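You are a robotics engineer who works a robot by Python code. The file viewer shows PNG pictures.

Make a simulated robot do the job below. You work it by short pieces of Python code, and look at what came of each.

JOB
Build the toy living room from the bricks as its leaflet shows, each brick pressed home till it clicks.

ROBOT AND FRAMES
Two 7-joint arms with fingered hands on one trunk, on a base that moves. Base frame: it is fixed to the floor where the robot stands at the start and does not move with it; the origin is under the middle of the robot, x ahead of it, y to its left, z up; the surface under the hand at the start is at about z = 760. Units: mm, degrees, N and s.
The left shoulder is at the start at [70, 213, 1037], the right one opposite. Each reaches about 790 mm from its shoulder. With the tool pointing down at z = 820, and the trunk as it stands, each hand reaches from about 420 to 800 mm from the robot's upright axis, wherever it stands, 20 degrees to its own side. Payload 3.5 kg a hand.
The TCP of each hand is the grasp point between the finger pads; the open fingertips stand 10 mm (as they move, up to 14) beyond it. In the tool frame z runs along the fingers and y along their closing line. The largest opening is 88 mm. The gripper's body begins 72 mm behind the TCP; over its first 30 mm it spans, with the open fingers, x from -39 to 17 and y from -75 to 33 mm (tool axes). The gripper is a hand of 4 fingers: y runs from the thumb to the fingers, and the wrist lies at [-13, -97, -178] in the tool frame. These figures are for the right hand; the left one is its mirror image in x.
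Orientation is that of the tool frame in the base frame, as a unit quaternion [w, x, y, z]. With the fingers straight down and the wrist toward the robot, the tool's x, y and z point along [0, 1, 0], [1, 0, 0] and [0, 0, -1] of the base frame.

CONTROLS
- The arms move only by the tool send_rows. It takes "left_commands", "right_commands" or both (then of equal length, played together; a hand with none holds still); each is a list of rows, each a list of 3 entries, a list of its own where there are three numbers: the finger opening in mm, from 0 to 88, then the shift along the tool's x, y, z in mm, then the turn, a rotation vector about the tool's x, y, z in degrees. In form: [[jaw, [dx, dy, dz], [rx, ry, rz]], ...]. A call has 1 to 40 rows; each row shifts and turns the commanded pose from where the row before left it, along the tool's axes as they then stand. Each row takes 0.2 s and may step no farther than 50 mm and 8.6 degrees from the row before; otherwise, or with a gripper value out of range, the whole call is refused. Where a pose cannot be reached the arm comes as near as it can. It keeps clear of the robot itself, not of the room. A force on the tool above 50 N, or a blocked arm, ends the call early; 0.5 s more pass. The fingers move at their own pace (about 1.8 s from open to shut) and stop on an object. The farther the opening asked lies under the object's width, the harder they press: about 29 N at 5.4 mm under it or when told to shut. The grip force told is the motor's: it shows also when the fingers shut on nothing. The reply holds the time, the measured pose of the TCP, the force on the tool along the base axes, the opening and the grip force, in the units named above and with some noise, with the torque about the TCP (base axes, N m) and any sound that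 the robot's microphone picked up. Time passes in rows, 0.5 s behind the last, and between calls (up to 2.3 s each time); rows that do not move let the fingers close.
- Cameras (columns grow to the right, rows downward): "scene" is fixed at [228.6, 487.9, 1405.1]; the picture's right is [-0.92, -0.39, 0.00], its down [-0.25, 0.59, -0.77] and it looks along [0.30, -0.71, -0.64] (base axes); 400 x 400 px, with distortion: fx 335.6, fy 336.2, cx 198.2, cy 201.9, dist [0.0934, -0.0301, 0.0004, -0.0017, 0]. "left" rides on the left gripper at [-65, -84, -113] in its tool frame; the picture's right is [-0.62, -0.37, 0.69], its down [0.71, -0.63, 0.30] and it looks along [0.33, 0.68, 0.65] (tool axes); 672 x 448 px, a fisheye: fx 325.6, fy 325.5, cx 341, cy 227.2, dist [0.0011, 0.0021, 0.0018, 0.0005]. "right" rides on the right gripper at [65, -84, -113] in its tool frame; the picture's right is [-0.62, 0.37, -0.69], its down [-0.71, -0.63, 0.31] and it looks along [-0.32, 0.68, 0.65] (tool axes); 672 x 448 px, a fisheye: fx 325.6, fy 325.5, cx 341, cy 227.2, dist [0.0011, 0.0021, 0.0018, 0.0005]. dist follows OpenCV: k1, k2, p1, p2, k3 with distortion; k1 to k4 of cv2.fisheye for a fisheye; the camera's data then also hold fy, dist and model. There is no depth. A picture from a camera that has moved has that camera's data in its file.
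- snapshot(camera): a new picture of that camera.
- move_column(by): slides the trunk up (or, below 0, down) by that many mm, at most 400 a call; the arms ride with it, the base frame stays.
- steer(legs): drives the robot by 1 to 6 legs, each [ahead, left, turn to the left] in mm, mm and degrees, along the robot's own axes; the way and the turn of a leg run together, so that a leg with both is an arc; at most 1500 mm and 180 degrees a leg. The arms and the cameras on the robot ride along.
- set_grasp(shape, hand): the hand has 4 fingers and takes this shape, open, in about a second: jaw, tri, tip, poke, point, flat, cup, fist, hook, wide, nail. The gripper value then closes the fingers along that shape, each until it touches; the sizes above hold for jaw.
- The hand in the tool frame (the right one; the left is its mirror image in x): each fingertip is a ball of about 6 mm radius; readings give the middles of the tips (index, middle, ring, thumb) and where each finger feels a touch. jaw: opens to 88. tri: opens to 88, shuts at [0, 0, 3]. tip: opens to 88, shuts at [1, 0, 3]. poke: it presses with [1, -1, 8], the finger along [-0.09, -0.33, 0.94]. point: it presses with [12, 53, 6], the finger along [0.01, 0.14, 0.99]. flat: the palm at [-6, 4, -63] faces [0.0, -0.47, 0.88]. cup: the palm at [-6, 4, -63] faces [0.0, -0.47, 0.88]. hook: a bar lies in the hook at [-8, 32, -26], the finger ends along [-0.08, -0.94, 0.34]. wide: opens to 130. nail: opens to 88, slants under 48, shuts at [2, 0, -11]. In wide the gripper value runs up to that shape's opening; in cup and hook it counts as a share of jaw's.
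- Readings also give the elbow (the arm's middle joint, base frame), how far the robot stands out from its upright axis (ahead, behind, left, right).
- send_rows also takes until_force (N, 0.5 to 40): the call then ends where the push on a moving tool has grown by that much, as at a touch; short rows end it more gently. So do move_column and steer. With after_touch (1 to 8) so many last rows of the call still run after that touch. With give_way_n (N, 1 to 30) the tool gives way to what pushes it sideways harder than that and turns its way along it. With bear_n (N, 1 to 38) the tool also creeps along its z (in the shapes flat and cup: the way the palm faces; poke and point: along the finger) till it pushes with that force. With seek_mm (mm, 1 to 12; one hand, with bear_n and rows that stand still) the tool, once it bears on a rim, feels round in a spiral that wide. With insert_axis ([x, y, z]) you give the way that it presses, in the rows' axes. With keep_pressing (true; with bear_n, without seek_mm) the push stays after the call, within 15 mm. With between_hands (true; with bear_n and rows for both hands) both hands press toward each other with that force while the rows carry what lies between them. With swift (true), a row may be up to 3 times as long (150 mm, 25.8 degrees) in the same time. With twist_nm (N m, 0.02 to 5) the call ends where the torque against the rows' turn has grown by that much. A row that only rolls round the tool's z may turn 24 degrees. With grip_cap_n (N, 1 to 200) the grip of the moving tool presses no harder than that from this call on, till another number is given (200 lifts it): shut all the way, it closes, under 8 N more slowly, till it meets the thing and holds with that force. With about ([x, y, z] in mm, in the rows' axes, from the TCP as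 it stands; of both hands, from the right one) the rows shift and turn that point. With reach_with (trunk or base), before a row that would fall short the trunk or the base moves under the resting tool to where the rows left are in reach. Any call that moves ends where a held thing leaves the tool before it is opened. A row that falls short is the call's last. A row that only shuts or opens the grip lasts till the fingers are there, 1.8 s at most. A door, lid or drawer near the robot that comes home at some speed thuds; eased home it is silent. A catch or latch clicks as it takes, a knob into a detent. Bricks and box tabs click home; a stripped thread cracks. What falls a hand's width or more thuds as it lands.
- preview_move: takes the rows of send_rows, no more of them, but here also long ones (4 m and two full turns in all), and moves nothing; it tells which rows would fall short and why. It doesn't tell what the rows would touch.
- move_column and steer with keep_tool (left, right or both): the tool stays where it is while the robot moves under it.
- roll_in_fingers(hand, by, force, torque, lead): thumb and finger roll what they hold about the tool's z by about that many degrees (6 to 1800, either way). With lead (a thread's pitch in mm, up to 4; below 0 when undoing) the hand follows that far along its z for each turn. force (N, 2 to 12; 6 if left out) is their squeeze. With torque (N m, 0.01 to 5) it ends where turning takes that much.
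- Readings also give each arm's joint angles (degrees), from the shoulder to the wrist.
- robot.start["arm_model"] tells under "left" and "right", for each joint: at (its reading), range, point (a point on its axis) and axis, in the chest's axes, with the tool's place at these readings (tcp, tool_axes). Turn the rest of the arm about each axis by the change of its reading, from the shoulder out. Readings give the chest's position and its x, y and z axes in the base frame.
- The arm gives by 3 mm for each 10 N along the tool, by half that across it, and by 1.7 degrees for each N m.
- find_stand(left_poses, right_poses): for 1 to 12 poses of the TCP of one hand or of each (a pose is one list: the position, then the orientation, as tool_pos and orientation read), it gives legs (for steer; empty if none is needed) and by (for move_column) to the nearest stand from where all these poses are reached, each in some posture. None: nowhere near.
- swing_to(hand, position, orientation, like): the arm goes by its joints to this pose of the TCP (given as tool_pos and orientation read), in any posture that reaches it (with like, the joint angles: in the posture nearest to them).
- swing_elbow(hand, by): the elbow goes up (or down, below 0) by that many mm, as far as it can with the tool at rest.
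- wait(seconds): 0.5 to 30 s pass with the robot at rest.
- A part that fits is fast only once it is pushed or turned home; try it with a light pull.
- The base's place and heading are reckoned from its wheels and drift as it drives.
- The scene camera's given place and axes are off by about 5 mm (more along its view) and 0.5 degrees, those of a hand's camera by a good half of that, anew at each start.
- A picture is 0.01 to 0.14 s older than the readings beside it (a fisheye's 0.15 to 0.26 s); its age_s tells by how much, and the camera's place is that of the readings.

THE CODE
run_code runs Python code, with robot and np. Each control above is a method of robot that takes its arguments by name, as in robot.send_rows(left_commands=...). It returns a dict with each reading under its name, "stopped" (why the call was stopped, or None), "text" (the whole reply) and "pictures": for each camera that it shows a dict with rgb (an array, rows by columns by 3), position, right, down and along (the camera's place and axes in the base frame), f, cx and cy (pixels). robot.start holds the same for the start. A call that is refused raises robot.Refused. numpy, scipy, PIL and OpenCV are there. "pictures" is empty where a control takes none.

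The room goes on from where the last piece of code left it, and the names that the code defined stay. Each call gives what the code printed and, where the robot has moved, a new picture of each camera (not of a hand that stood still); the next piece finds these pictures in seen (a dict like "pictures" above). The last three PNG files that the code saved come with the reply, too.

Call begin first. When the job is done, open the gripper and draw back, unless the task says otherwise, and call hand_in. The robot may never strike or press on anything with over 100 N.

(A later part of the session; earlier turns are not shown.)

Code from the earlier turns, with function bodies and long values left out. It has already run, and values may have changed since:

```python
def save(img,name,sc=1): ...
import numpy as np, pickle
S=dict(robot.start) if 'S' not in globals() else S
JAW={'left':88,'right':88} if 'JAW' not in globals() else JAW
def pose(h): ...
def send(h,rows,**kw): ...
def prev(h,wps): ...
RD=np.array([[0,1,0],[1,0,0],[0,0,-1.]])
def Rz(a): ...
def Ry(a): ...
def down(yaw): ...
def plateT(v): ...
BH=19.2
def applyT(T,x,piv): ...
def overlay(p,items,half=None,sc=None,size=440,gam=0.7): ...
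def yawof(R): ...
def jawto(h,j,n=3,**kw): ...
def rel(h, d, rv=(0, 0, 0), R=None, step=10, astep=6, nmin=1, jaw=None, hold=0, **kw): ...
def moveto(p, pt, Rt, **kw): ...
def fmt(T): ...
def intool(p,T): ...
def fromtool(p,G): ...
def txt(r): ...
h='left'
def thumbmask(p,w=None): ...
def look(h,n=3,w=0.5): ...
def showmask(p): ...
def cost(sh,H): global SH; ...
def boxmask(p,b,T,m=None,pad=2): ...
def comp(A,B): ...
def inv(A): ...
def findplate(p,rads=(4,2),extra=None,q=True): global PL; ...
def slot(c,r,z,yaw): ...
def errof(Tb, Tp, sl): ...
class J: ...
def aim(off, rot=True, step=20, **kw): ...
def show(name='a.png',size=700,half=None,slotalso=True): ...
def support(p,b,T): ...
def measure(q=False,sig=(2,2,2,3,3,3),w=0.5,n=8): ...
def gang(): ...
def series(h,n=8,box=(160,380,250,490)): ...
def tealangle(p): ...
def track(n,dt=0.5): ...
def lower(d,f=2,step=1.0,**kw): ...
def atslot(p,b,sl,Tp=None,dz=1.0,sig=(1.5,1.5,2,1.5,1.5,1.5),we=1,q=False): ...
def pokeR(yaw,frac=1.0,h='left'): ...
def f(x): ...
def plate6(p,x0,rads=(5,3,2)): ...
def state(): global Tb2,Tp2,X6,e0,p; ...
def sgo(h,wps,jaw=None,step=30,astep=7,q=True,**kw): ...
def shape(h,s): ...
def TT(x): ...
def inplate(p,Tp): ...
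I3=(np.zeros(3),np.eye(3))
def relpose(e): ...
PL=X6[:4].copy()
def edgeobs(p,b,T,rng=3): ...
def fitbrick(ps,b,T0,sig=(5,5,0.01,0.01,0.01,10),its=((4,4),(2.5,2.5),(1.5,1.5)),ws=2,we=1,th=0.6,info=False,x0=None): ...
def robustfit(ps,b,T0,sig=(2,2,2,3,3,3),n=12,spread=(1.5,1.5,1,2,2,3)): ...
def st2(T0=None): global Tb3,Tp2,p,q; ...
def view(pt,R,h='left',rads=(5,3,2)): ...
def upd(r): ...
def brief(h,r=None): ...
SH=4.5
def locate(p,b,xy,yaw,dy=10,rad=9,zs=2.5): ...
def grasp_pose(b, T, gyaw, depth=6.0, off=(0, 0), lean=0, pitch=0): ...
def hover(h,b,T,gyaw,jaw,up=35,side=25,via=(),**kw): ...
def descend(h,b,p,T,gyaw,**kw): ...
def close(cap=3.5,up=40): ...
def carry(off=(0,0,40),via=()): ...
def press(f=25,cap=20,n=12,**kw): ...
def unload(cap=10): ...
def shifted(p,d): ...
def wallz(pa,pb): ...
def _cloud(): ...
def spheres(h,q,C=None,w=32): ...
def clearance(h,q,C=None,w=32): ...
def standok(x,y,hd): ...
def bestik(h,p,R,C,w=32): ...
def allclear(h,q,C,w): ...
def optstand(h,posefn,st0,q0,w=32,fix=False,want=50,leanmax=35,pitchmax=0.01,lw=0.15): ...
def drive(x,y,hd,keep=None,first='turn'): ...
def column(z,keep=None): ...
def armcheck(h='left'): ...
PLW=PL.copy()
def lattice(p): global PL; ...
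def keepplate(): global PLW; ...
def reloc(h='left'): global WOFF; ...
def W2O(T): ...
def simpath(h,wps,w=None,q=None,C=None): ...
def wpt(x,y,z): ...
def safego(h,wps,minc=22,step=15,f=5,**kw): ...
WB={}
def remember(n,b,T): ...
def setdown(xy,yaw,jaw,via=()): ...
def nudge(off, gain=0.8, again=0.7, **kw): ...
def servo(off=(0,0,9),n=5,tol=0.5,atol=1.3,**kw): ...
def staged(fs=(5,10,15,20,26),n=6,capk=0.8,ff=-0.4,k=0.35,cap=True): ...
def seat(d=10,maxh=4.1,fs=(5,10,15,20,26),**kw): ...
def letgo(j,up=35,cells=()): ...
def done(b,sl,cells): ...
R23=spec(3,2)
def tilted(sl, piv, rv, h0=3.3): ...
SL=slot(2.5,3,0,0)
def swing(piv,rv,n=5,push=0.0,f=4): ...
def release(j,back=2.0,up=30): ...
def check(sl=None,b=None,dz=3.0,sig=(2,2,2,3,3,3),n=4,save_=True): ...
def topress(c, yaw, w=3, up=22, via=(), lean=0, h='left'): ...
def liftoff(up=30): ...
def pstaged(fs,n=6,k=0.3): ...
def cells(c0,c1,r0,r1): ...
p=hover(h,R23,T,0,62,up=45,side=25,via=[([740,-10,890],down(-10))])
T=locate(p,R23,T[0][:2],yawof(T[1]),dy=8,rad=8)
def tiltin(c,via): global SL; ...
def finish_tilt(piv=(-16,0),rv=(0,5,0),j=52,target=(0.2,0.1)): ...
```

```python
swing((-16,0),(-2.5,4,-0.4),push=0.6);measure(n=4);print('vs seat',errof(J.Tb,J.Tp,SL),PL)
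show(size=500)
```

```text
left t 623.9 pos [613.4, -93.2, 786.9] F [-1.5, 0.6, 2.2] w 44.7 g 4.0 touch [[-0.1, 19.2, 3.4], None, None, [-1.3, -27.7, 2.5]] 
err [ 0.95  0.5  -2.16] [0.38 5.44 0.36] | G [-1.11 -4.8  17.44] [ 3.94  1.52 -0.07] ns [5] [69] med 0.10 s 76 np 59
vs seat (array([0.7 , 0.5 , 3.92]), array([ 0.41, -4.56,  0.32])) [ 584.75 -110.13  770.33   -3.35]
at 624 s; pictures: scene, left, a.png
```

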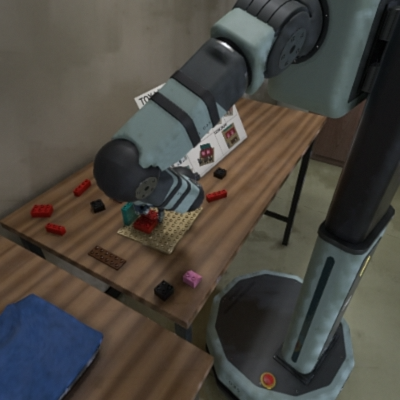

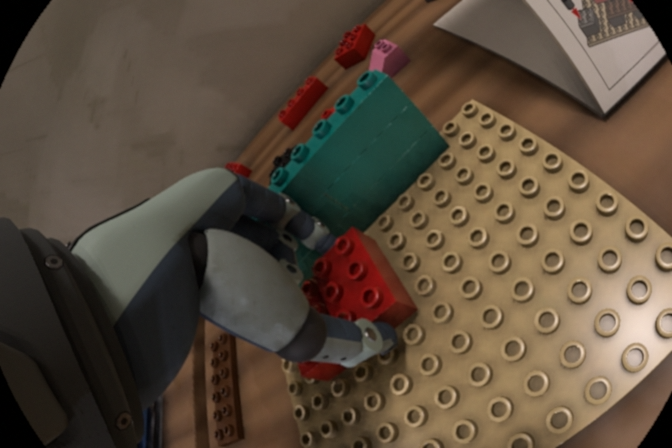

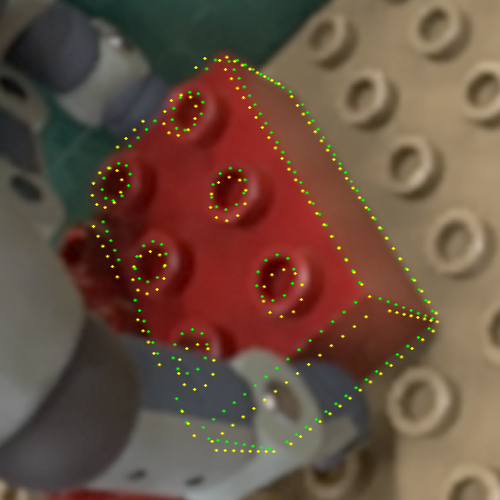

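```python
r=jawto(h,0,3,grip_cap_n=1);release(52,back=3);e=check()
if e[0][2]<4 and np.abs(e[0][:2]).max()<1.3:
    rel(h,[-10,0,30],step=15)
    topress(SL[0]+[-0.5,0,BH+SH+3.2],-90,w=4,via=[([600,-90,870],down(-50))]);armcheck()
```

```text
left t 626.7 pos [610.9, -91.7, 784.5] F [-0.1, -0.9, -0.4] w 53.7 g 0.0 touch None 
[[-0.7, 29.7, 4.4], [7.0, -2.2, -41.9], [21.2, -5.3, -49.7], [-1.2, -37.0, 3.1]]
left t 628.3 pos [612.1, -92.6, 796.9] F [0.3, -0.1, 0.0] w 54.9 g 0.1 touch None 
check [0.62 0.43 3.29] [ 0.48 -2.59  0.22] [5] s 88 np 62 PL [ 586.53 -109.24  769.39   -3.58]
left t 639.3 pos [611.1, -94.1, 803.1] F [0.9, 0.3, 1.4] w 7.8 g 0.0 touch [[-3.5, 9.1, 10.0], None, None, None] STOP stopped in row 6 (left hand): the force 
[-1.3  8.2  2.3] [-1.8 -8.9  3.2] [[-1.3, 8.2, 2.3], [7.4, -2.9, -39.8], [20.9, -6.1, -46.9], [-0.6, -9.2, 2.2]]
left [35.7, 76.5, 101.1, 104.6, 30.0, -10.1, -145.9] leaf palm 106 wall wrist 317 low palm 85
at 639 s; pictures: scene, left, a.png
```

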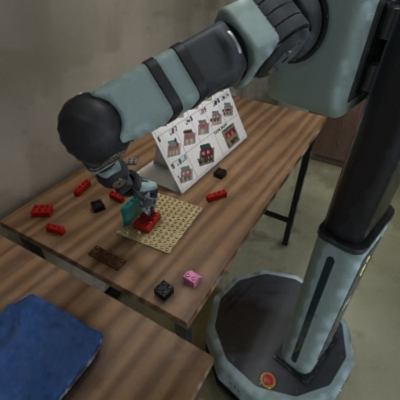

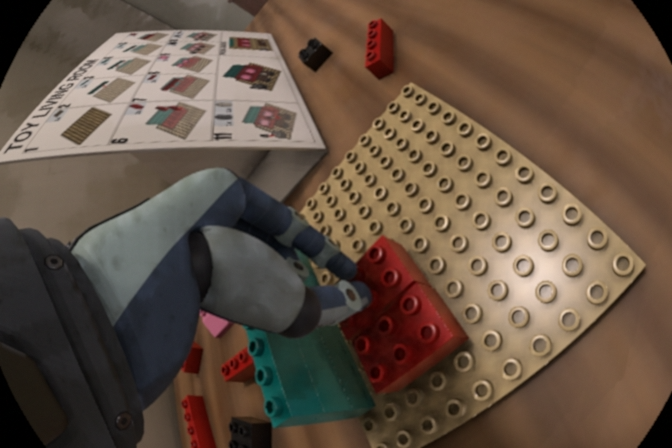

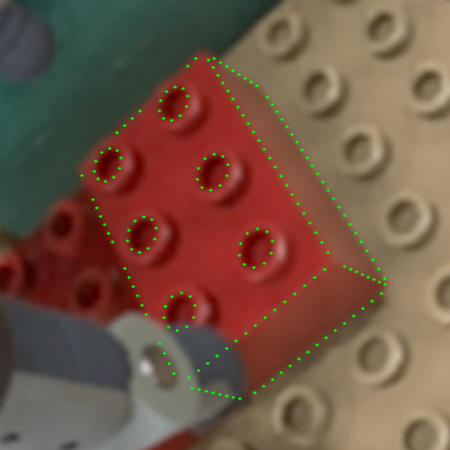

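```python
ok=pstaged((5,10,15,19,22,25));print(ok)
if ok and liftoff():
    e=check(dz=0);done(J.b,SL,cells(4,5,2,4))
```

```text
left t 641.0 pos [610.9, -94.4, 803.1] F [-0.2, 1.3, 5.8] w 2.9 g 0.0 touch [[-2.6, 9.6, 9.1], None, None, [-1.4, -10.9, 10.4]] 
left t 642.7 pos [612.2, -97.8, 801.7] F [-0.7, -1.6, 5.1] w 7.5 g 3.5 touch [[-1.0, 8.9, 9.1], None, None, [-2.9, -11.6, 9.6]] 
left t 644.2 pos [613.3, -99.8, 796.0] F [0.3, -3.7, 14.4] w 5.6 g 4.5 touch [[-0.8, 3.6, 7.2], None, None, [0.0, -3.5, 5.2]] 
left t 645.6 pos [612.9, -99.5, 797.1] F [-1.7, -0.7, 19.8] w 5.8 g 4.3 touch [[-0.9, 3.0, 6.2], None, None, [-0.7, -3.9, 4.7]] 
left t 647.0 pos [612.4, -100.5, 795.9] F [-2.0, 0.1, 24.9] w 6.1 g 4.2 touch [[0.1, 3.1, 6.5], None, None, [-0.4, -5.2, 5.4]] 
left t 648.5 pos [612.4, -100.4, 795.9] F [0.1, 0.0, 22.8] w 6.2 g 3.7 touch [[-0.7, 2.7, 5.9], None, None, [-0.1, -4.2, 5.3]] 
False
at 649 s; pictures: scene, left
```

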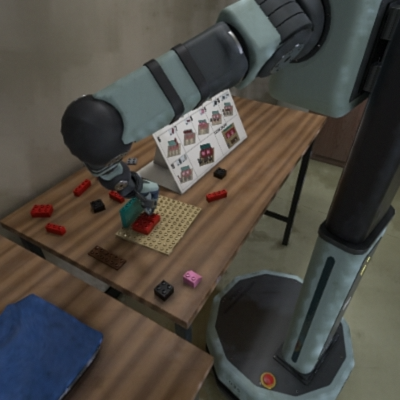

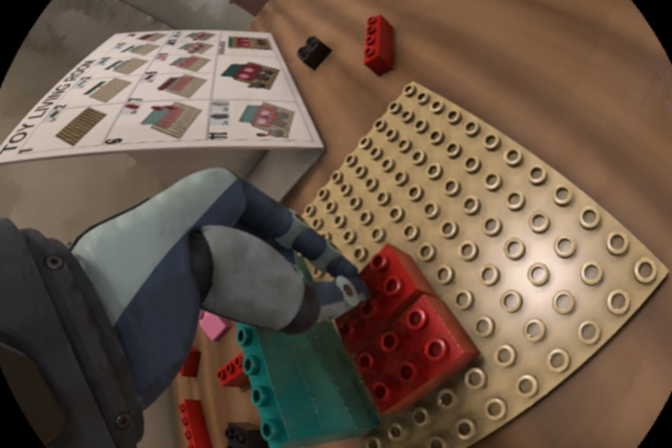

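```python
def liftoff(up=30,j=None):
    h=J.h;R=pose(h)[1];r=send(h,[[JAW[h],[0,0,0],[0,0,0]]]*8,bear_n=1.2,insert_axis=[float(v) for v in R.T@[0,0,-1.]]);brief(h,r)
    if r[h+'_grasp_force']>1.5: r=jawto(h,r[h+'_grip_width']+7,2);brief(h,r)
    r=rel(h,[0,0,8],step=1.5);brief(h,r)
    if S.get(h+'_touch'): print('STILL TOUCHING');return False
    rel(h,[0,0,up-8],step=8);return True
liftoff()
e=check(dz=1)
sgo(h,[([620,-60,850],down(-30))])
e=check(dz=1)
```

```text
left t 650.4 pos [611.5, -96.7, 798.5] F [-1.1, -0.1, 1.7] w 4.9 g 3.8 touch None 
left t 651.5 pos [611.2, -97.2, 798.9] F [-0.9, -2.3, 2.4] w 13.5 g 0.1 touch [None, None, None, [0.4, -16.4, 7.8]] 
left t 653.0 pos [610.6, -97.1, 804.6] F [-0.1, -0.7, -0.2] w 13.0 g 0.0 touch None 
check [ 0.42  0.08 -0.23] [ 5.45 -0.37  0.95] [3] s 37 np 66 PL [ 586.48 -108.11  770.51   -2.31]
check [0.04 0.98 0.54] [ 7.81 -0.88  0.09] [3] s 32 np 64 PL [ 585.58 -108.45  770.17   -2.37]
at 657 s; pictures: scene, left, a.png
```

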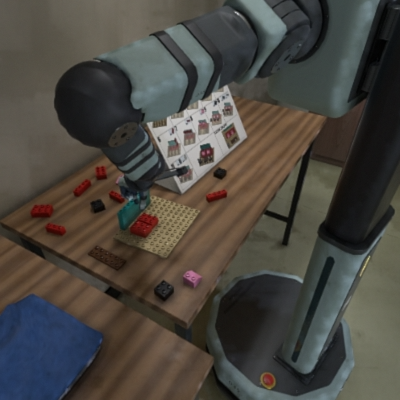

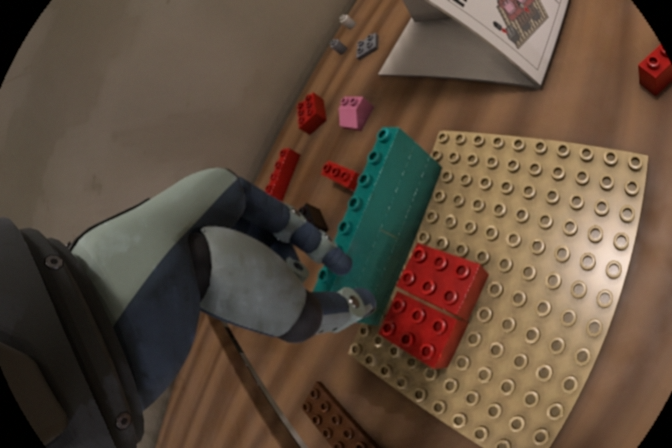

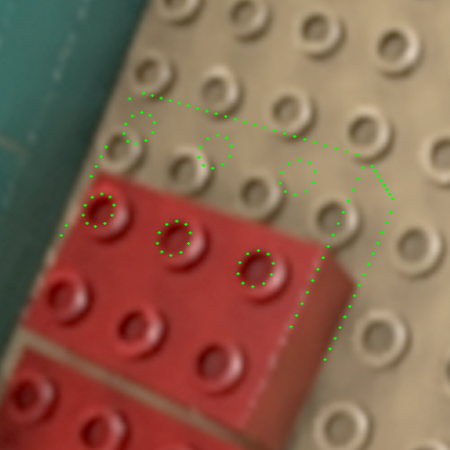

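```python
lib23=r'''
def check(sl=None,b=None,dz=3.0,sig=(2,2,2,4,4,3),n=5,save_=True,more=()):
    sl=sl or SL;b=b or J.b
    p=look(J.h);findplate(p,(6,4),extra=(b,comp(plateT(PL),sl)));lattice(p);Tp,npl=findplate(p,(2,),extra=(b,comp(plateT(PL),sl)));q=inplate(p,Tp);J.q=q
    T,I=robustfit([q]+list(more),b,(sl[0]+[0,0,dz],sl[1]),sig=sig,n=n,spread=(1,1,1,3,3,2));e=errof(T,I3,sl);print('check',e[0],e[1],I['ns'],'s %.0f'%I['s'],'np',npl,'PL',PL)
    J.p,J.Tp,J.Tb=p,Tp,comp(Tp,T)
    if save_: save(np.hstack([overlay(a,[(b,T)],size=450) for a in [q]+list(more)]),'a.png')
    return e
def liftoff(up=30):
    h=J.h;R=pose(h)[1];r=send(h,[[JAW[h],[0,0,0],[0,0,0]]]*8,bear_n=1.2,insert_axis=[float(v) for v in R.T@[0,0,-1.]]);brief(h,r)
    if r[h+'_grasp_force']>1.5 and JAW[h]>0: r=jawto(h,r[h+'_grip_width']+4,2);brief(h,r)
    r=rel(h,[0,0,8],step=1.5);brief(h,r)
    if S.get(h+'_touch'): print('STILL TOUCHING');return False
    rel(h,[0,0,up-8],step=8);return True
'''
open('lib23.py','w').write(lib23);exec(lib23)
e=check(dz=1.5,sig=(2,2,2,6,4,3));q1=J.q
sgo(h,[([600,-50,825],down(0))])
e=check(dz=1.5,sig=(2,2,2,6,4,3),more=[q1])
```

```text
lattice shift L {'L': (8, (0, 1)), 'R': (0, (0, -1)), 'B': (0, (1, 0)), 'F': (0, (-1, 0))}
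check [0.2  0.41 2.14] [ 6.74 -0.99  0.3 ] [6] s 76 np 78 PL [586.35 -92.29 770.17  -2.32]
check [0.56 0.09 1.28] [ 5.96 -0.69  0.05] [6, 6] s 140 np 73 PL [587.31 -93.46 770.49  -2.39]
at 660 s; pictures: scene, left, a.png
```

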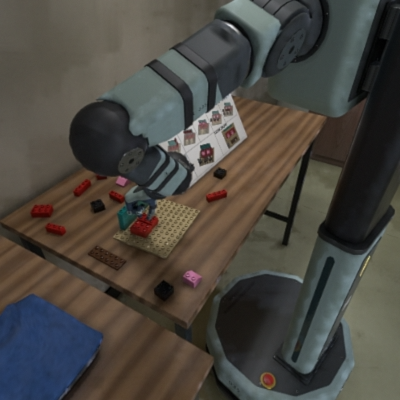

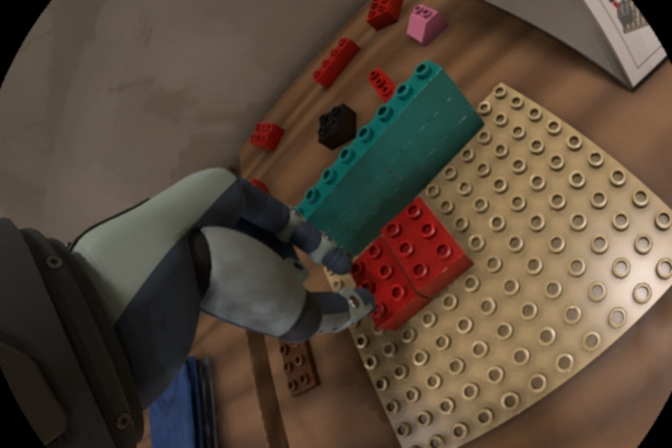

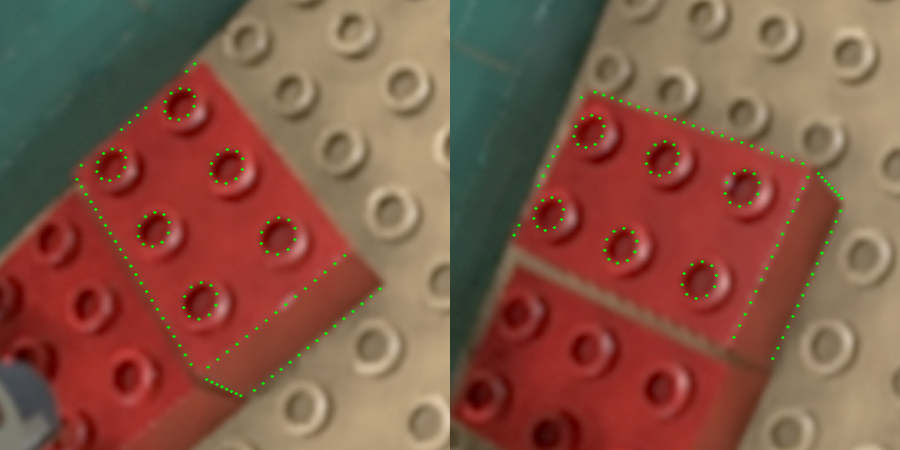

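```python
lib24=r'''
def topress(c,yaw,w=3,up=22,via=(),lean=0,pitch=0,h='left',zt=9.5,yo=-1):
    # c: point where the tips are to stand, plate frame; yaw in the plate frame
    Rl=Rz(yaw)@Ry(-pitch)@RD@Ry(lean)
    T=plateT(PL);R=T[1]@Rl;X=T[0]+T[1]@np.array(c,float)
    sgo(h,list(via)+[(X+[0,0,up+12]-R@[0,yo,zt],R)],jaw=w,grip_cap_n=4);sgo(h,[(X+[0,0,up]-R@[0,yo,zt],R)],step=10,until_force=3)
    ex=(J.b,comp(T,SL));p=look(h);findplate(p,(5,3),extra=ex);lattice(p);Tp,n=findplate(p,(2,),extra=ex);J.p,J.Tp=p,Tp
    ft=np.array(S[h+'_fingertips']);R=Tp[1]@Rl;X=Tp[0]+Tp[1]@np.array(c,float)
    r=moveto(p,X+[0,0,8]-R@[0,yo,zt],R,step=6,until_force=2.5)
    if not r['stopped']:
        p=look(h);Tp,n=findplate(p,(3,2),extra=ex);J.p,J.Tp=p,Tp;R=Tp[1]@Rl;X=Tp[0]+Tp[1]@np.array(c,float);d=X-R@[0,yo,zt]-p['tool'][0];rel(h,d*[1,1,0])
        r=rel(h,[0,0,d[2]-5],step=1,until_force=2)
    brief(h,r);print(ft[0],ft[3],S[h+'_fingertips'],'height over aim %.1f'%((pose(h)[0]+R@[0,yo,zt]-X)[2]))
'''
open('lib24.py','w').write(lib24);exec(lib24)
topress(SL[0]+[0,-1.0,BH+1.5],0,w=5,pitch=4,up=20)
p=look(h);save(overlay(inplate(p,findplate(p)[0]),[(J.b,(SL[0]+[0,0,1.5],SL[1]))],size=500,half=70),'a.png')
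```

```text
left t 666.7 pos [612.4, -80.6, 798.2] F [0.3, 0.0, 2.6] w 3.9 g 0.2 touch [None, None, None, [3.2, -10.7, 9.9]] STOP stopped in row 10 (left hand): the force
[-1.   9.2  4.1] [-0.4 -9.1  2. ] [[-1.0, 9.2, 4.1], [7.5, -2.9, -39.1], [20.7, -5.7, -45.9], [-0.2, -8.6, 2.9]] height over aim 3.2
at 667 s; pictures: scene, left, a.png
```

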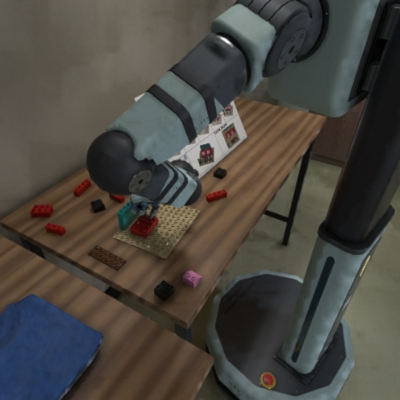

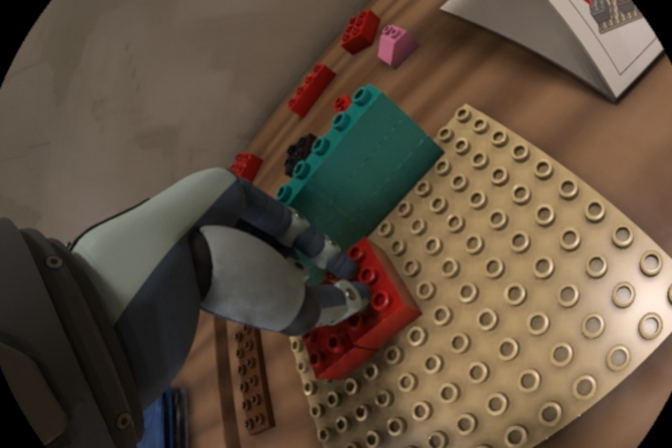

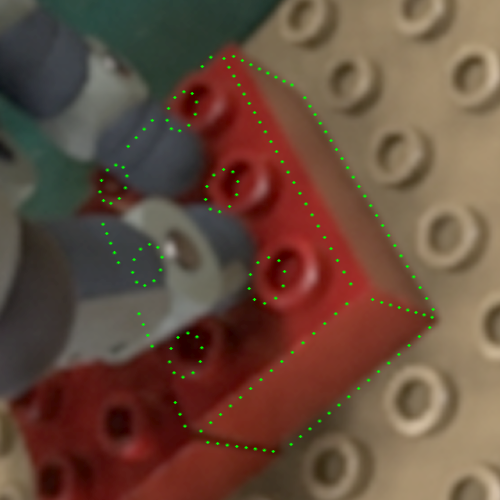

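```python
lib25=r'''
def pstaged(fs,n=6,k=0.3,drift=4.0):
    h=J.h;p0=pose(h)[0]
    for i,f in enumerate(fs):
        F=np.array(S.get(h+'_mean force',[0,0,0])) if i else np.zeros(3);R=pose(h)[1];d=np.clip(F*[1,1,0]*k,-1,1)
        rows=[[JAW[h],[float(v) for v in R.T@d/2],[0,0,0]]]*2+[[JAW[h],[0,0,0],[0,0,0]]]*(n-2)
        r=send(h,rows,bear_n=f,insert_axis=[float(v) for v in R.T@[0,0,-1.]]);brief(h,r);ft=S[h+'_fingertips']
        if 'click' in r['text']: return True
        if np.linalg.norm((pose(h)[0]-p0)[:2])>drift: print('drift');return False
    return False
'''
open('lib25.py','w').write(lib25);exec(lib25)
ok=pstaged((4,8,12,16,20,24));print(ok,S['left_fingertips'])
p=look(h);save(overlay(inplate(p,findplate(p)[0]),[(J.b,SL)],size=500,half=70),'a.png');print(PL)
```

```text
left t 668.5 pos [612.4, -80.5, 797.7] F [0.5, -0.4, 2.6] w 5.9 g 0.0 touch [[-3.8, 12.8, 8.6], None, None, [1.2, -12.2, 8.9]] 
left t 670.1 pos [612.4, -80.7, 797.8] F [1.4, -0.7, 6.1] w 5.0 g 0.0 touch [None, None, None, [-0.4, -11.7, 8.0]] 
left t 671.8 pos [611.9, -81.4, 797.9] F [0.1, 0.8, 14.3] w 3.9 g 0.1 touch [None, None, None, [-0.3, -11.2, 10.4]] 
left t 673.2 pos [612.1, -81.3, 797.7] F [-0.1, 1.4, 16.5] w 5.0 g 0.0 touch [None, None, None, [-0.3, -11.0, 9.0]] 
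left t 674.6 pos [611.7, -80.2, 797.2] F [0.0, 1.5, 18.6] w 6.3 g 0.1 touch [None, None, None, [-0.4, -12.0, 7.8]] 
left t 676.5 pos [612.0, -80.4, 797.4] F [-1.3, 1.9, 21.8] w 6.0 g 0.0 touch [None, None, None, [-0.2, -10.1, 8.1]] 
False [[-0.7, 7.5, 4.1], [7.5, -2.9, -39.1], [20.7, -5.7, -45.9], [0.0, -8.9, 1.6]]
[587.22 -92.76 770.79  -2.36]
at 677 s; pictures: scene, a.png
```

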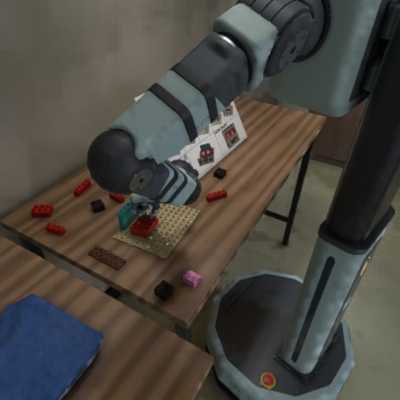

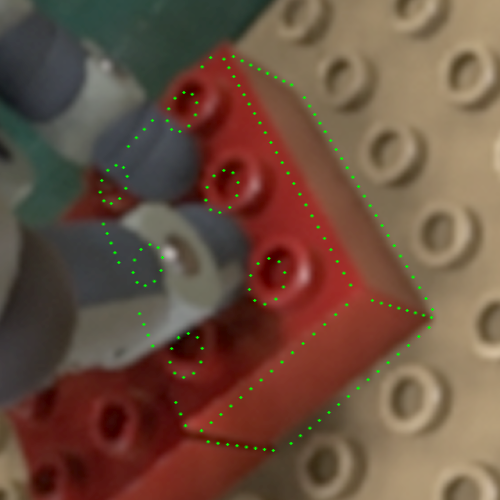

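```python
liftoff(20)
e=check(dz=1.5,sig=(2,2,2,6,4,3),save_=False)
topress(SL[0]+[0,6.0,BH+SH+2.2],0,w=14,pitch=2,up=18)
ok=pstaged((4,8,12,16,20,24));print(ok,S['left_fingertips'])
p=look(h);save(overlay(inplate(p,findplate(p)[0]),[(J.b,SL)],size=500,half=70),'a.png');print(PL)
```

```text
left t 679.1 pos [610.8, -79.9, 798.6] F [0.0, -1.0, 0.0] w 6.0 g 0.1 touch [[1.9, 11.0, 7.9], None, None, None] 
left t 680.7 pos [610.7, -79.9, 805.5] F [0.0, 0.8, -0.3] w 6.2 g 0.0 touch None 
check [0.76 0.53 1.03] [ 6.27 -0.53 -0.12] [5] s 78 np 61 PL [581.65 -91.28 770.09  -1.99]
left t 688.0 pos [606.7, -70.2, 802.7] F [0.0, 0.1, 2.4] w 11.8 g 0.1 touch [None, None, None, [3.7, -14.1, 10.2]] STOP stopped in row 8 (left hand): the force 
[-0.9 12.5  3.7] [ -0.5 -13.7   1.7] [[-0.9, 12.5, 3.7], [7.5, -2.9, -39.1], [20.7, -5.7, -45.9], [1.1, -12.1, 3.6]] height over aim 1.8
left t 689.7 pos [607.1, -70.0, 802.3] F [0.7, -0.6, 3.5] w 13.9 g 0.0 touch [None, None, None, [2.6, -16.6, 9.0]] 
left t 691.2 pos [607.2, -70.3, 802.4] F [-0.2, 1.4, 7.9] w 13.1 g 0.1 touch [None, None, None, [1.7, -15.7, 9.6]] 
left t 692.9 pos [606.3, -70.2, 802.0] F [-0.9, 2.9, 11.4] w 12.5 g 0.0 touch [None, None, None, [-3.0, -17.5, 9.7]] 
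left t 694.5 pos [608.1, -70.5, 801.5] F [-0.7, 3.0, 14.2] w 16.3 g 3.9 touch [[-3.3, 14.2, 11.0], None, None, [-4.0, -16.3, 10.0]] 
  >> t=695.3 stopped in row 2 (left hand): the held thing left the tool; the commanded pose is now the measured one
left t 695.3 pos [608.2, -69.4, 800.2] F [-1.1, 0.6, 4.9] w 14.7 g 0.1 touch [[-3.6, 13.7, 10.2], None, None, [-2.9, -16.5, 10.5]] STOP stopped in row 2 (left hand): the held t
left t 697.0 pos [607.3, -71.1, 798.4] F [-2.8, 0.5, 20.7] w 15.9 g 0.1 touch [[-0.8, 14.0, 10.4], None, None, [-2.0, -16.7, 10.5]] 
False [[-0.8, 11.6, 3.3], [6.7, -2.8, -40.0], [21.1, -5.8, -46.6], [0.3, -14.1, 1.6]]
[582.02 -92.05 770.68  -2.08]
at 698 s; pictures: scene, left, a.png
```

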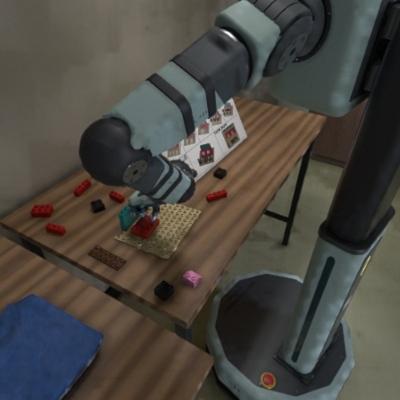

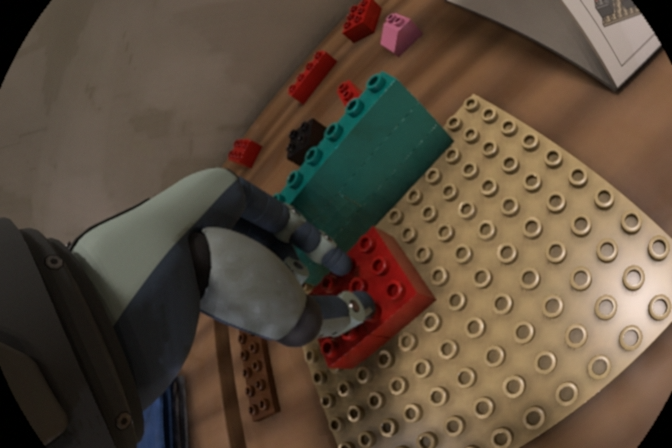

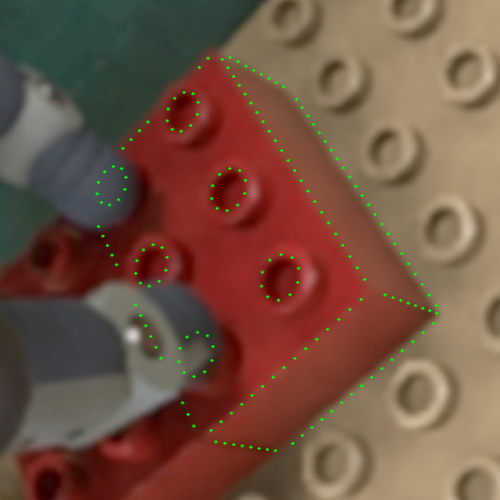

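```python
liftoff(20)
e=check(dz=0.3,sig=(2,2,2,3,3,3))
topress(SL[0]+[0,0,BH+1.5],0,w=12,pitch=0,up=18)
ok=pstaged((5,12,18,24,28));print(ok,S['left_fingertips'])
```

```text
left t 699.2 pos [605.8, -68.3, 800.8] F [-0.3, -0.4, 0.9] w 12.3 g 0.0 touch [None, None, None, [-3.5, -16.5, 10.4]] 
left t 700.5 pos [606.9, -69.0, 807.6] F [0.6, 0.2, 0.7] w 12.2 g 0.0 touch None 
check [0.44 0.21 0.59] [ 0.5  -1.89  0.  ] [6] s 85 np 68 PL [582.48 -91.78 769.81  -2.01]
left t 707.6 pos [608.4, -77.9, 799.6] F [0.8, 0.4, 0.6] w 10.7 g 0.1 touch [[-1.5, 14.2, 10.4], None, None, [4.1, -14.3, 9.9]] STOP stopped in row 6 (left hand): the force 
[ 0.3 12.2  4.2] [  0.1 -12.8   2.9] [[0.3, 12.2, 4.2], [6.7, -2.8, -40.0], [21.1, -5.8, -46.6], [0.1, -12.8, 2.9]] height over aim 4.2
left t 709.3 pos [610.0, -78.2, 794.9] F [0.3, 0.4, 3.3] w 12.8 g 2.2 touch [[-4.0, 10.9, 7.7], None, None, None] 
  >> t=711.0 heard: click
left t 711.0 pos [610.5, -78.7, 794.7] F [-0.8, 3.2, 11.7] w 10.5 g 1.1 touch [[-3.5, 8.4, 8.1], None, None, [-2.5, -10.6, 8.7]] 
True [[-0.9, 6.8, 2.1], [7.0, -2.8, -45.0], [20.7, -5.1, -51.0], [0.0, -7.9, 0.4]]
at 711 s; pictures: scene, left, a.png
```

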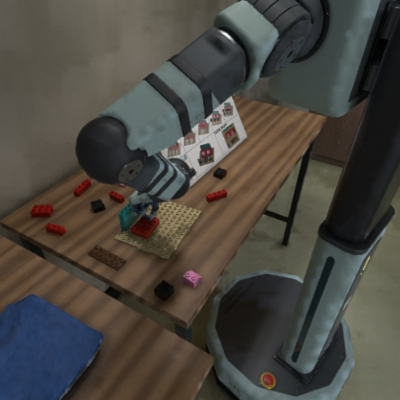

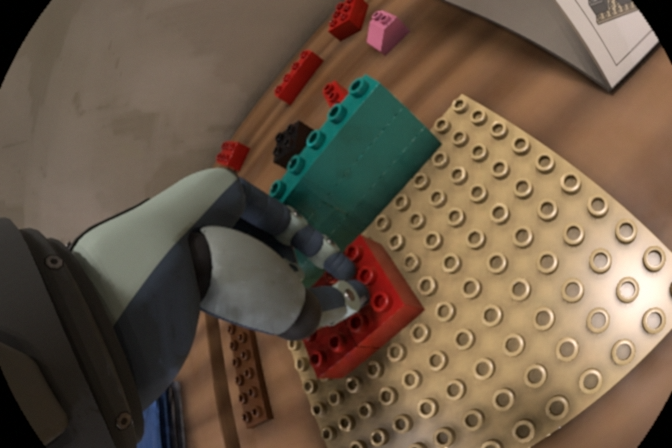

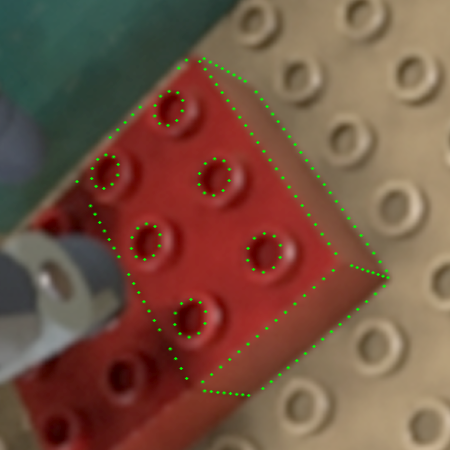

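```python
if liftoff(25):
    e=check(dz=0,save_=False);done(J.b,SL,cells(4,5,2,4));keepplate();print(PLW)
    T=W2O(WB['r23b'][1])
    p=hover(h,R23,T,0,62,up=45,side=25,via=[([620,-60,885],down(0)),([780,-20,880],down(15))])
    T=locate(p,R23,T[0][:2],yawof(T[1]),dy=8,rad=8);save(overlay(p,[(R23,T)],size=400),'b.png');armcheck()
```

```text
left t 712.7 pos [610.0, -77.8, 795.2] F [-0.4, -0.6, 1.8] w 10.8 g 0.7 touch [[-1.7, 11.8, 7.1], None, None, [3.3, -14.0, 6.0]] 
  >> t=714.1 stopped in row 5 (left hand): the held thing left the tool; the commanded pose is now the measured one
left t 714.1 pos [608.6, -76.3, 799.2] F [-0.1, -0.2, 0.7] w 12.9 g 0.3 touch None STOP stopped in row 5 (left hand): the held t
check [ 0.56  0.34 -0.02] [ 1.21 -1.01  0.06] [5] s 81 np 65 PL [582.33 -91.95 770.34  -2.03]
[580.88 -88.56 770.34  -1.95]
found [902.77  -7.8  757.63] yaw 24.19 tilt [-0. -0.] c 0.87 [6] [55] med 0.16 s 78
left [54.2, 56.3, 101.8, 64.0, 34.9, 34.2, -54.1] leaf cam 196 wall fing 40 low palm 100
at 720 s; pictures: scene, left, b.png
```

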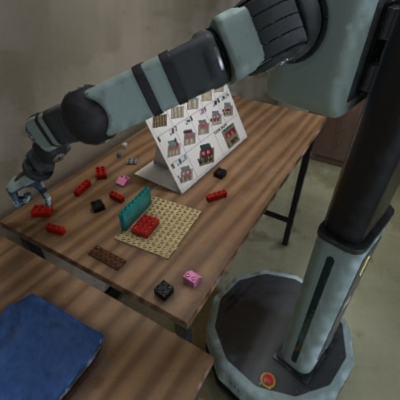

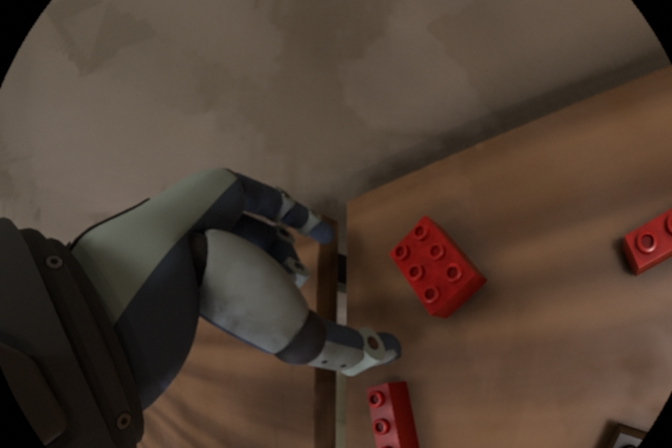

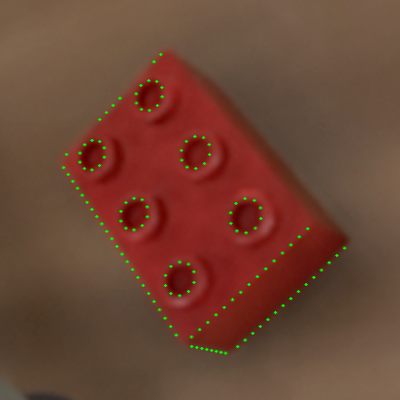

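```python
descend(h,R23,p,T,0,depth=4.5)
close(4,35)
ok=tiltin(6.5,[([800,-40,880],down(5)),([630,-110,880],down(-2))])
```

```text
above [902.51  -8.22 758.28] yaw 24.09 tilt [-0. -0.] [6] s 91
down [903.03  -7.44 758.59] yaw 24.20 tilt [-0. -0.] [5] s 78 G [ 0.89 -1.23 18.32]
left t 726.0 pos [904.6, -7.6, 776.7] F [-0.9, 0.0, -0.3] w 42.6 g 3.8 touch [[-0.1, 22.4, 3.4], None, None, [0.0, -25.4, 2.1]] 
left t 728.5 pos [905.4, -8.9, 812.8] F [-0.1, 0.2, 0.1] w 42.6 g 4.3 touch [[0.5, 21.4, 2.8], None, None, [-0.2, -24.9, 1.5]] 
held G [ 0.85 -1.46 18.38] [-0.21 -0.18  0.3 ] [5] s 65
err [-16.8   -6.    51.67] [0.54 0.71 0.65] | G [ 0.43 -1.59 18.12] [0.33 0.18 0.37] ns [4] [67] med 0.11 s 65 np 61
err [-7.13 -1.66 23.18] [-0.08 -0.19 -0.33] | G [ 0.65 -1.32 18.54] [0.33 0.12 0.46] ns [5] [66] med 0.11 s 72 np 51
err [-0.24 -2.13  5.98] [ 0.11 -0.26  0.06] | G [ 0.73 -1.23 18.59] [0.43 0.09 0.33] ns [5] [65] med 0.10 s 66 np 45
err [-0.67  0.03  4.38] [ 0.   -0.32  0.13] | G [ 0.66 -1.24 18.55] [ 0.34 -0.03  0.41] ns [4] [67] med 0.10 s 68 np 46
err [-0.7  -0.05  4.83] [-0.08  0.29  0.1 ] | G [ 0.64 -1.36 18.43] [0.39 0.1  0.38] ns [5] [66] med 0.10 s 69 np 48
left [82.4, 16.1, 0.8, 122.7, -4.8, 87.0, -2.3] leaf fing 123 wall upper 284 low palm 80
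True [[-0.3, 22.1, 2.4], None, None, [0.0, -25.5, 2.2]] [582.07 -93.   769.84  -2.03]
at 741 s; pictures: scene, left, a.png
```

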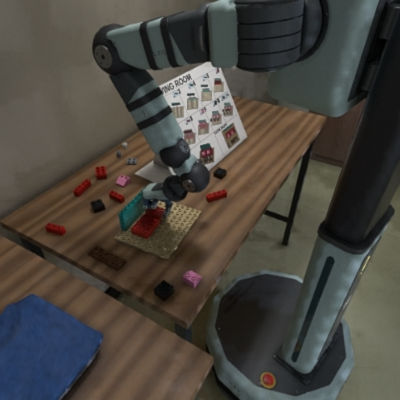

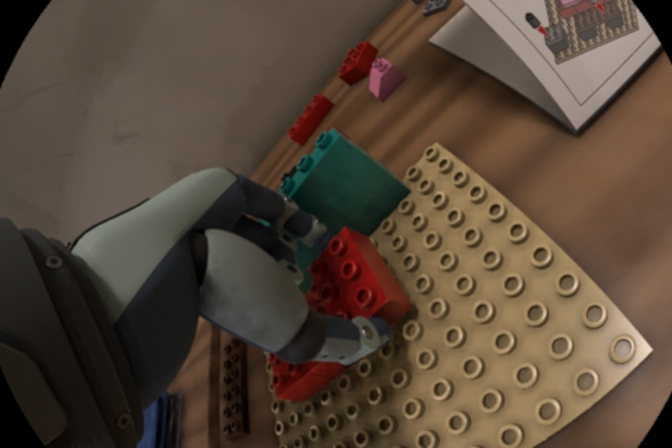

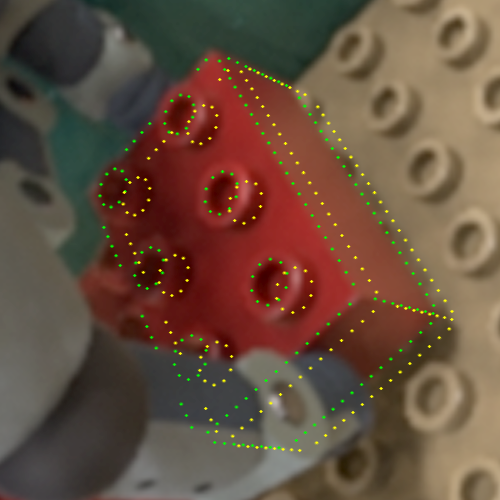

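```python
def finish_tilt(piv=(-16,0),rv=(0,5,0),j=52,target=(0.4,0.3)):
    d=np.array([target[0],target[1],0])-J.e[0]*[1,1,0];rel(h,J.Tp[1]@d)
    r=lower(8,1.8);measure(n=4);e=J.e
    if e[0][2]>0.7 or np.abs(e[0][:2]).max()>1.4 or np.abs(e[1]).max()>4.5: print('not engaged');show(size=500);return False
    swing(piv,np.array(rv)-e[1]*0.6,push=0.8);measure(n=3);print('vs seat',errof(J.Tb,J.Tp,SL),PL)
    r=jawto(h,0,3,grip_cap_n=1)
    release(j,back=float(np.clip(-J.G[0][1],0,3.5)));e=check();return bool(e[0][2]<4 and np.abs(e[0][:2]).max()<1.4)
ok=finish_tilt()
if ok:
    topress(SL[0]+[0,0.3,BH+3.2],0,w=9,pitch=0,up=18);armcheck()
    ok=pstaged((5,10,15,20,24,28));print(ok,S['left_fingertips'])
```

```text
left t 743.6 pos [604.8, -110.4, 789.6] F [0.8, -0.1, 1.8] w 43.2 g 4.9 touch [[0.4, 23.3, 3.1], None, None, [0.0, -24.8, 3.0]] STOP stopped in row 7 (left hand): the force 
err [ 0.71  0.37 -0.33] [2.51 0.39 0.31] | G [ 1.59 -1.23 18.24] [2.97 0.24 0.14] ns [5] [66] med 0.09 s 71 np 43
left t 745.5 pos [605.9, -109.6, 788.8] F [0.3, -1.1, 0.8] w 43.5 g 4.3 touch [[0.6, 23.0, 3.2], None, None, [0.1, -25.5, 2.5]] 
err [ 0.78  0.5  -1.96] [1.   4.55 0.45] | G [ 1.26 -1.13 18.55] [ 2.8  -0.32  0.47] ns [5] [68] med 0.11 s 75 np 46
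vs seat (array([0.54, 0.5 , 4.11]), array([ 1.03, -5.45,  0.36])) [581.57 -92.09 770.59  -2.09]
left t 748.7 pos [604.9, -109.9, 786.5] F [0.3, -0.2, 0.5] w 54.7 g 0.1 touch None 
[[-0.6, 32.0, 4.4], [7.0, -2.9, -40.1], [20.0, -6.2, -47.5], [0.0, -33.2, 3.0]]
left t 750.4 pos [605.5, -109.5, 799.4] F [-0.6, 0.0, -0.5] w 54.8 g 0.1 touch [[-0.8, 42.8, -9.0], None, None, None] 
check [0.6  0.35 3.56] [ 1.09 -3.63  0.09] [5] s 85 np 53 PL [580.98 -92.21 769.87  -2.  ]
left t 758.4 pos [606.9, -109.3, 799.6] F [-0.1, -0.4, 0.3] w 7.5 g 0.1 touch [[-3.1, 11.4, 8.8], None, None, [2.1, -13.9, 7.3]] STOP stopped in row 8 (left hand): the force 
[-1.  10.3  2.9] [  0.1 -11.    1.8] [[-1.0, 10.3, 2.9], [7.0, -2.9, -40.1], [21.3, -6.5, -46.3], [-0.1, -10.6, 1.8]] height over aim 2.7
left [90.6, 19.2, 0.5, 124.6, -2.7, 71.0, -3.8] leaf fing 121 wall upper 281 low palm 81
left t 760.1 pos [607.0, -109.1, 799.5] F [0.3, -0.6, 6.4] w 10.1 g 0.0 touch [[-3.1, 13.6, 6.7], None, None, [3.4, -14.7, 7.6]] 
left t 761.7 pos [606.9, -108.3, 799.1] F [0.7, -0.8, 8.7] w 8.0 g 0.0 touch [[-3.0, 11.5, 7.7], None, None, [2.4, -14.5, 7.8]] 
left t 763.4 pos [607.2, -109.7, 796.4] F [-0.5, -0.1, 12.5] w 8.6 g 0.1 touch [[-3.2, 12.3, 7.0], None, None, [1.7, -13.7, 6.8]] 
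  >> t=764.8 heard: click
left t 764.8 pos [606.4, -109.6, 796.2] F [-0.9, -0.5, 20.4] w 8.5 g 0.1 touch [[-3.1, 12.0, 7.6], None, None, [1.5, -14.0, 7.8]] 
True [[-1.2, 9.6, 2.2], [7.0, -2.9, -40.1], [21.3, -6.5, -46.3], [0.1, -9.2, 1.3]]
at 765 s; pictures: scene, left, a.png
```

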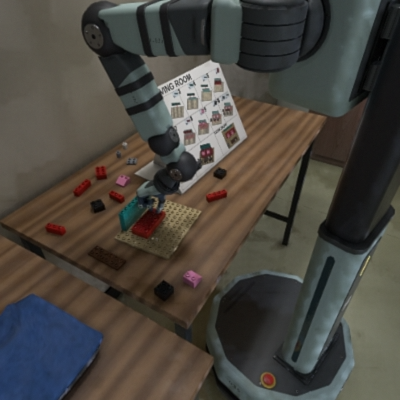

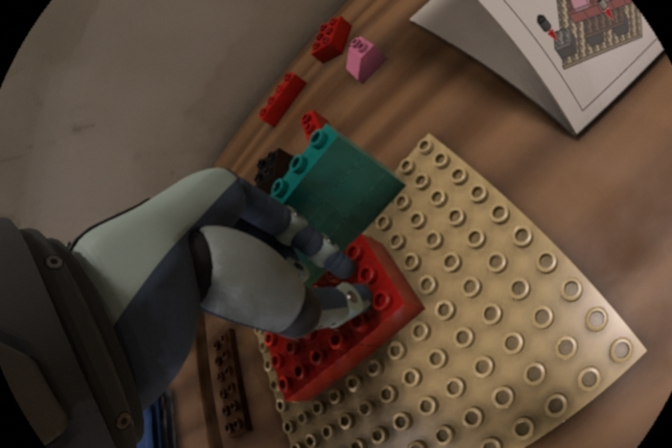

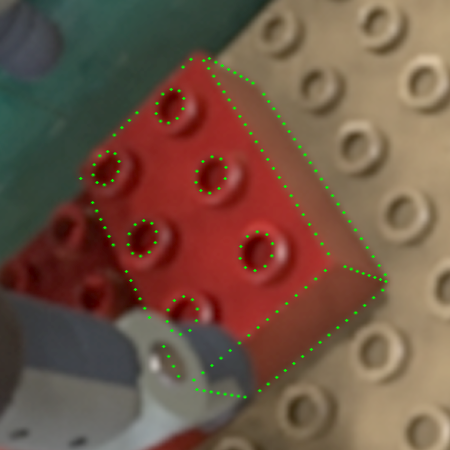

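```python
if liftoff(25):
    e=check(dz=0,save_=False);done(J.b,SL,cells(6,7,2,4));keepplate();print(PLW)
    T=W2O(WB['r23c'][1]);pt,R=grasp_pose(R23,T,0)
    sgo(h,[([610,-90,880],down(-2))],jaw=62)
    wps=[(np.array([760,-90,880.]),down(-40)),(pt+[0,0,45]+R[:,0]*25,R)]
    simpath(h,wps+[(pt,R)]);print(prev(h,wps+[(pt,R)])[:200])
```

```text
left t 766.9 pos [606.8, -108.0, 797.4] F [0.3, 0.3, 1.1] w 9.5 g 0.2 touch [[-2.0, 11.2, 8.4], [8.4, 31.7, -26.0], None, [0.7, -21.2, 7.7]] 
left t 768.6 pos [607.4, -106.9, 805.8] F [-0.6, -0.7, 0.0] w 10.3 g 0.1 touch None 
check [ 0.48  0.45 -0.52] [ 0.64 -0.52 -0.  ] [5] s 83 np 54 PL [576.64 -89.68 769.46  -4.27]
[575.18 -86.29 769.46  -4.18]
0 [101.0, 8.0, -42.0, 101.0, -62.0, 27.0, -40.0] e 0 leaf cam 155 wall fing 149 low palm 161
1 [84.0, 7.0, -29.0, 48.0, -43.0, 6.0, -11.0] e 0 leaf cam 88 wall fing 11 low palm 101
2 [77.0, 5.0, -27.0, 44.0, -38.0, 8.0, -10.0] e 0 leaf cam 84 wall fing 19 low palm 78
every row is in reach
left fingertips at the last pose, as now bent (base frame): [[891.0, -254.0, 774.0], [871.0, -219.0, 817.0], [879.0, -208.0, 823.0], [842.0, -198.0, 774.0]]
at 772 s; pictures: scene, left
```

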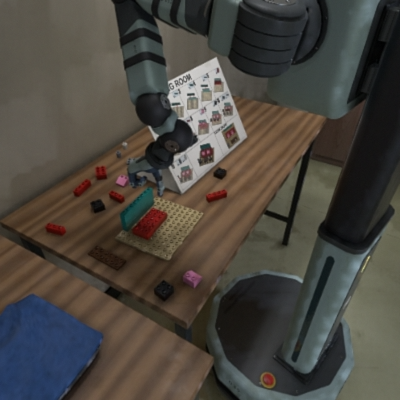

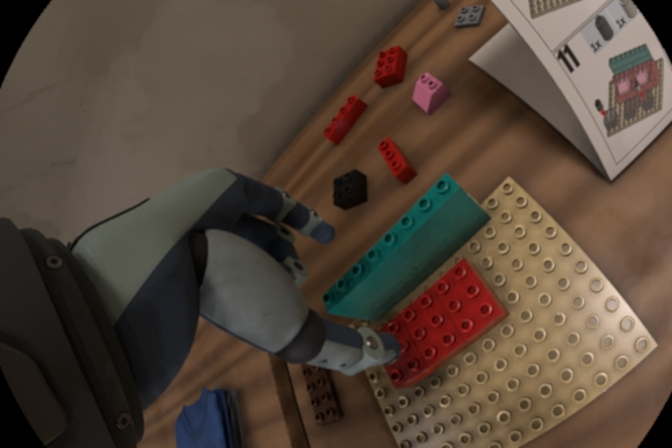

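```python
src=open('lib16.py').read().replace("for x in (-5,20): cap('fing',T_([x,28,-62]),T_([x,w/2+24,-28]),10,10,3)","cap('fing',T_([-3,28,-62]),T_([-3,w/2+16,-28]),9,9,3);cap('fing',T_([20,28,-62]),T_([20,28,-24]),9,9,3)").replace("cap('fing',T_([0,w/2+24,-28]),T_([0,w/2+6,3]),10,7,3)","cap('fing',T_([0,w/2+16,-28]),T_([0,w/2+6,3]),9,7,3)")
open('lib16.py','w').write(src);exec(src)
safego(h,[wps[0],(pt+[0,0,45]+R[:,0]*15,R)])
p=look(h,w=1);T=locate(p,R23,T[0][:2],yawof(T[1]),dy=8,rad=8)
descend(h,R23,p,T,0,depth=4.5);armcheck()
close(4,35)
safego(h,[([780,-110,880],down(-25)),([625,-120,880],down(-4))])
ok=tiltin(8.5,[])
```

```text
left [99.6, 6.3, -44.2, 101.2, -65.4, 29.0, -39.3] leaf cam 158 wall palm 164 low palm 162
left [85.1, 3.6, -31.8, 52.9, -43.2, 10.6, -10.5] leaf cam 77 wall palm 32 low palm 101
found [ 863.73 -225.13  758.54] yaw -49.93 tilt [-0.  0.] c 0.85 [6] [105] med 0.09 s 116
above [ 864.19 -224.17  759.03] yaw -49.88 tilt [-0.  0.] [6] s 93
down [ 865.2  -224.51  759.37] yaw -49.98 tilt [ 0. -0.] [5] s 84 G [ 0.47 -0.4  17.52]
left [77.8, 4.2, -29.7, 45.9, -40.1, 10.8, -10.1] leaf cam 79 wall palm 46 low palm 59
left t 796.3 pos [865.0, -225.9, 776.8] F [0.4, -0.7, 0.4] w 43.2 g 3.8 touch [[-1.2, 23.5, 3.0], None, None, [-0.7, -24.4, 2.1]] 
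left t 798.7 pos [863.3, -226.4, 811.3] F [0.2, -0.4, -0.4] w 43.2 g 4.2 touch [[-0.9, 22.2, 2.7], None, None, [0.0, -25.4, 1.9]] 
held G [ 0.19 -1.24 16.9 ] [ 0.4  -0.28 -0.19] [5] s 72
left [103.5, 0.3, -37.4, 104.4, -46.7, 34.1, -17.2] leaf cam 109 wall palm 145 low palm 163
left [105.7, -8.9, -14.1, 136.9, -1.8, 64.9, 24.4] leaf fing 119 wall palm 296 low palm 161
err [-13.74  -4.41  48.66] [0.03 0.57 0.49] | G [ 0.53 -0.64 17.74] [ 0.56 -0.06  0.14] ns [5] [65] med 0.10 s 70 np 43
err [-7.81 -3.27 24.72] [ 0.07 -0.28  0.08] | G [ 0.55 -0.81 17.53] [ 0.7  -0.04  0.22] ns [5] [65] med 0.11 s 71 np 35
err [-1.45 -2.34  4.57] [-0.14 -0.32 -0.09] | G [ 0.66 -0.5  17.98] [ 0.46 -0.02  0.09] ns [5] [65] med 0.11 s 68 np 29
err [-0.32 -0.39  4.45] [ 0.38  0.32 -0.01] | G [ 0.68 -0.56 17.86] [ 0.66 -0.12  0.16] ns [5] [64] med 0.10 s 68 np 31
left [79.1, 25.0, 19.2, 123.3, 23.1, 88.5, 4.6] leaf fing 92 wall upper 292 low palm 78
True [[-0.3, 22.1, 3.2], None, None, [0.0, -24.9, 2.4]] [576.33 -89.8  769.59  -4.24]
at 822 s; pictures: scene, left, a.png
```

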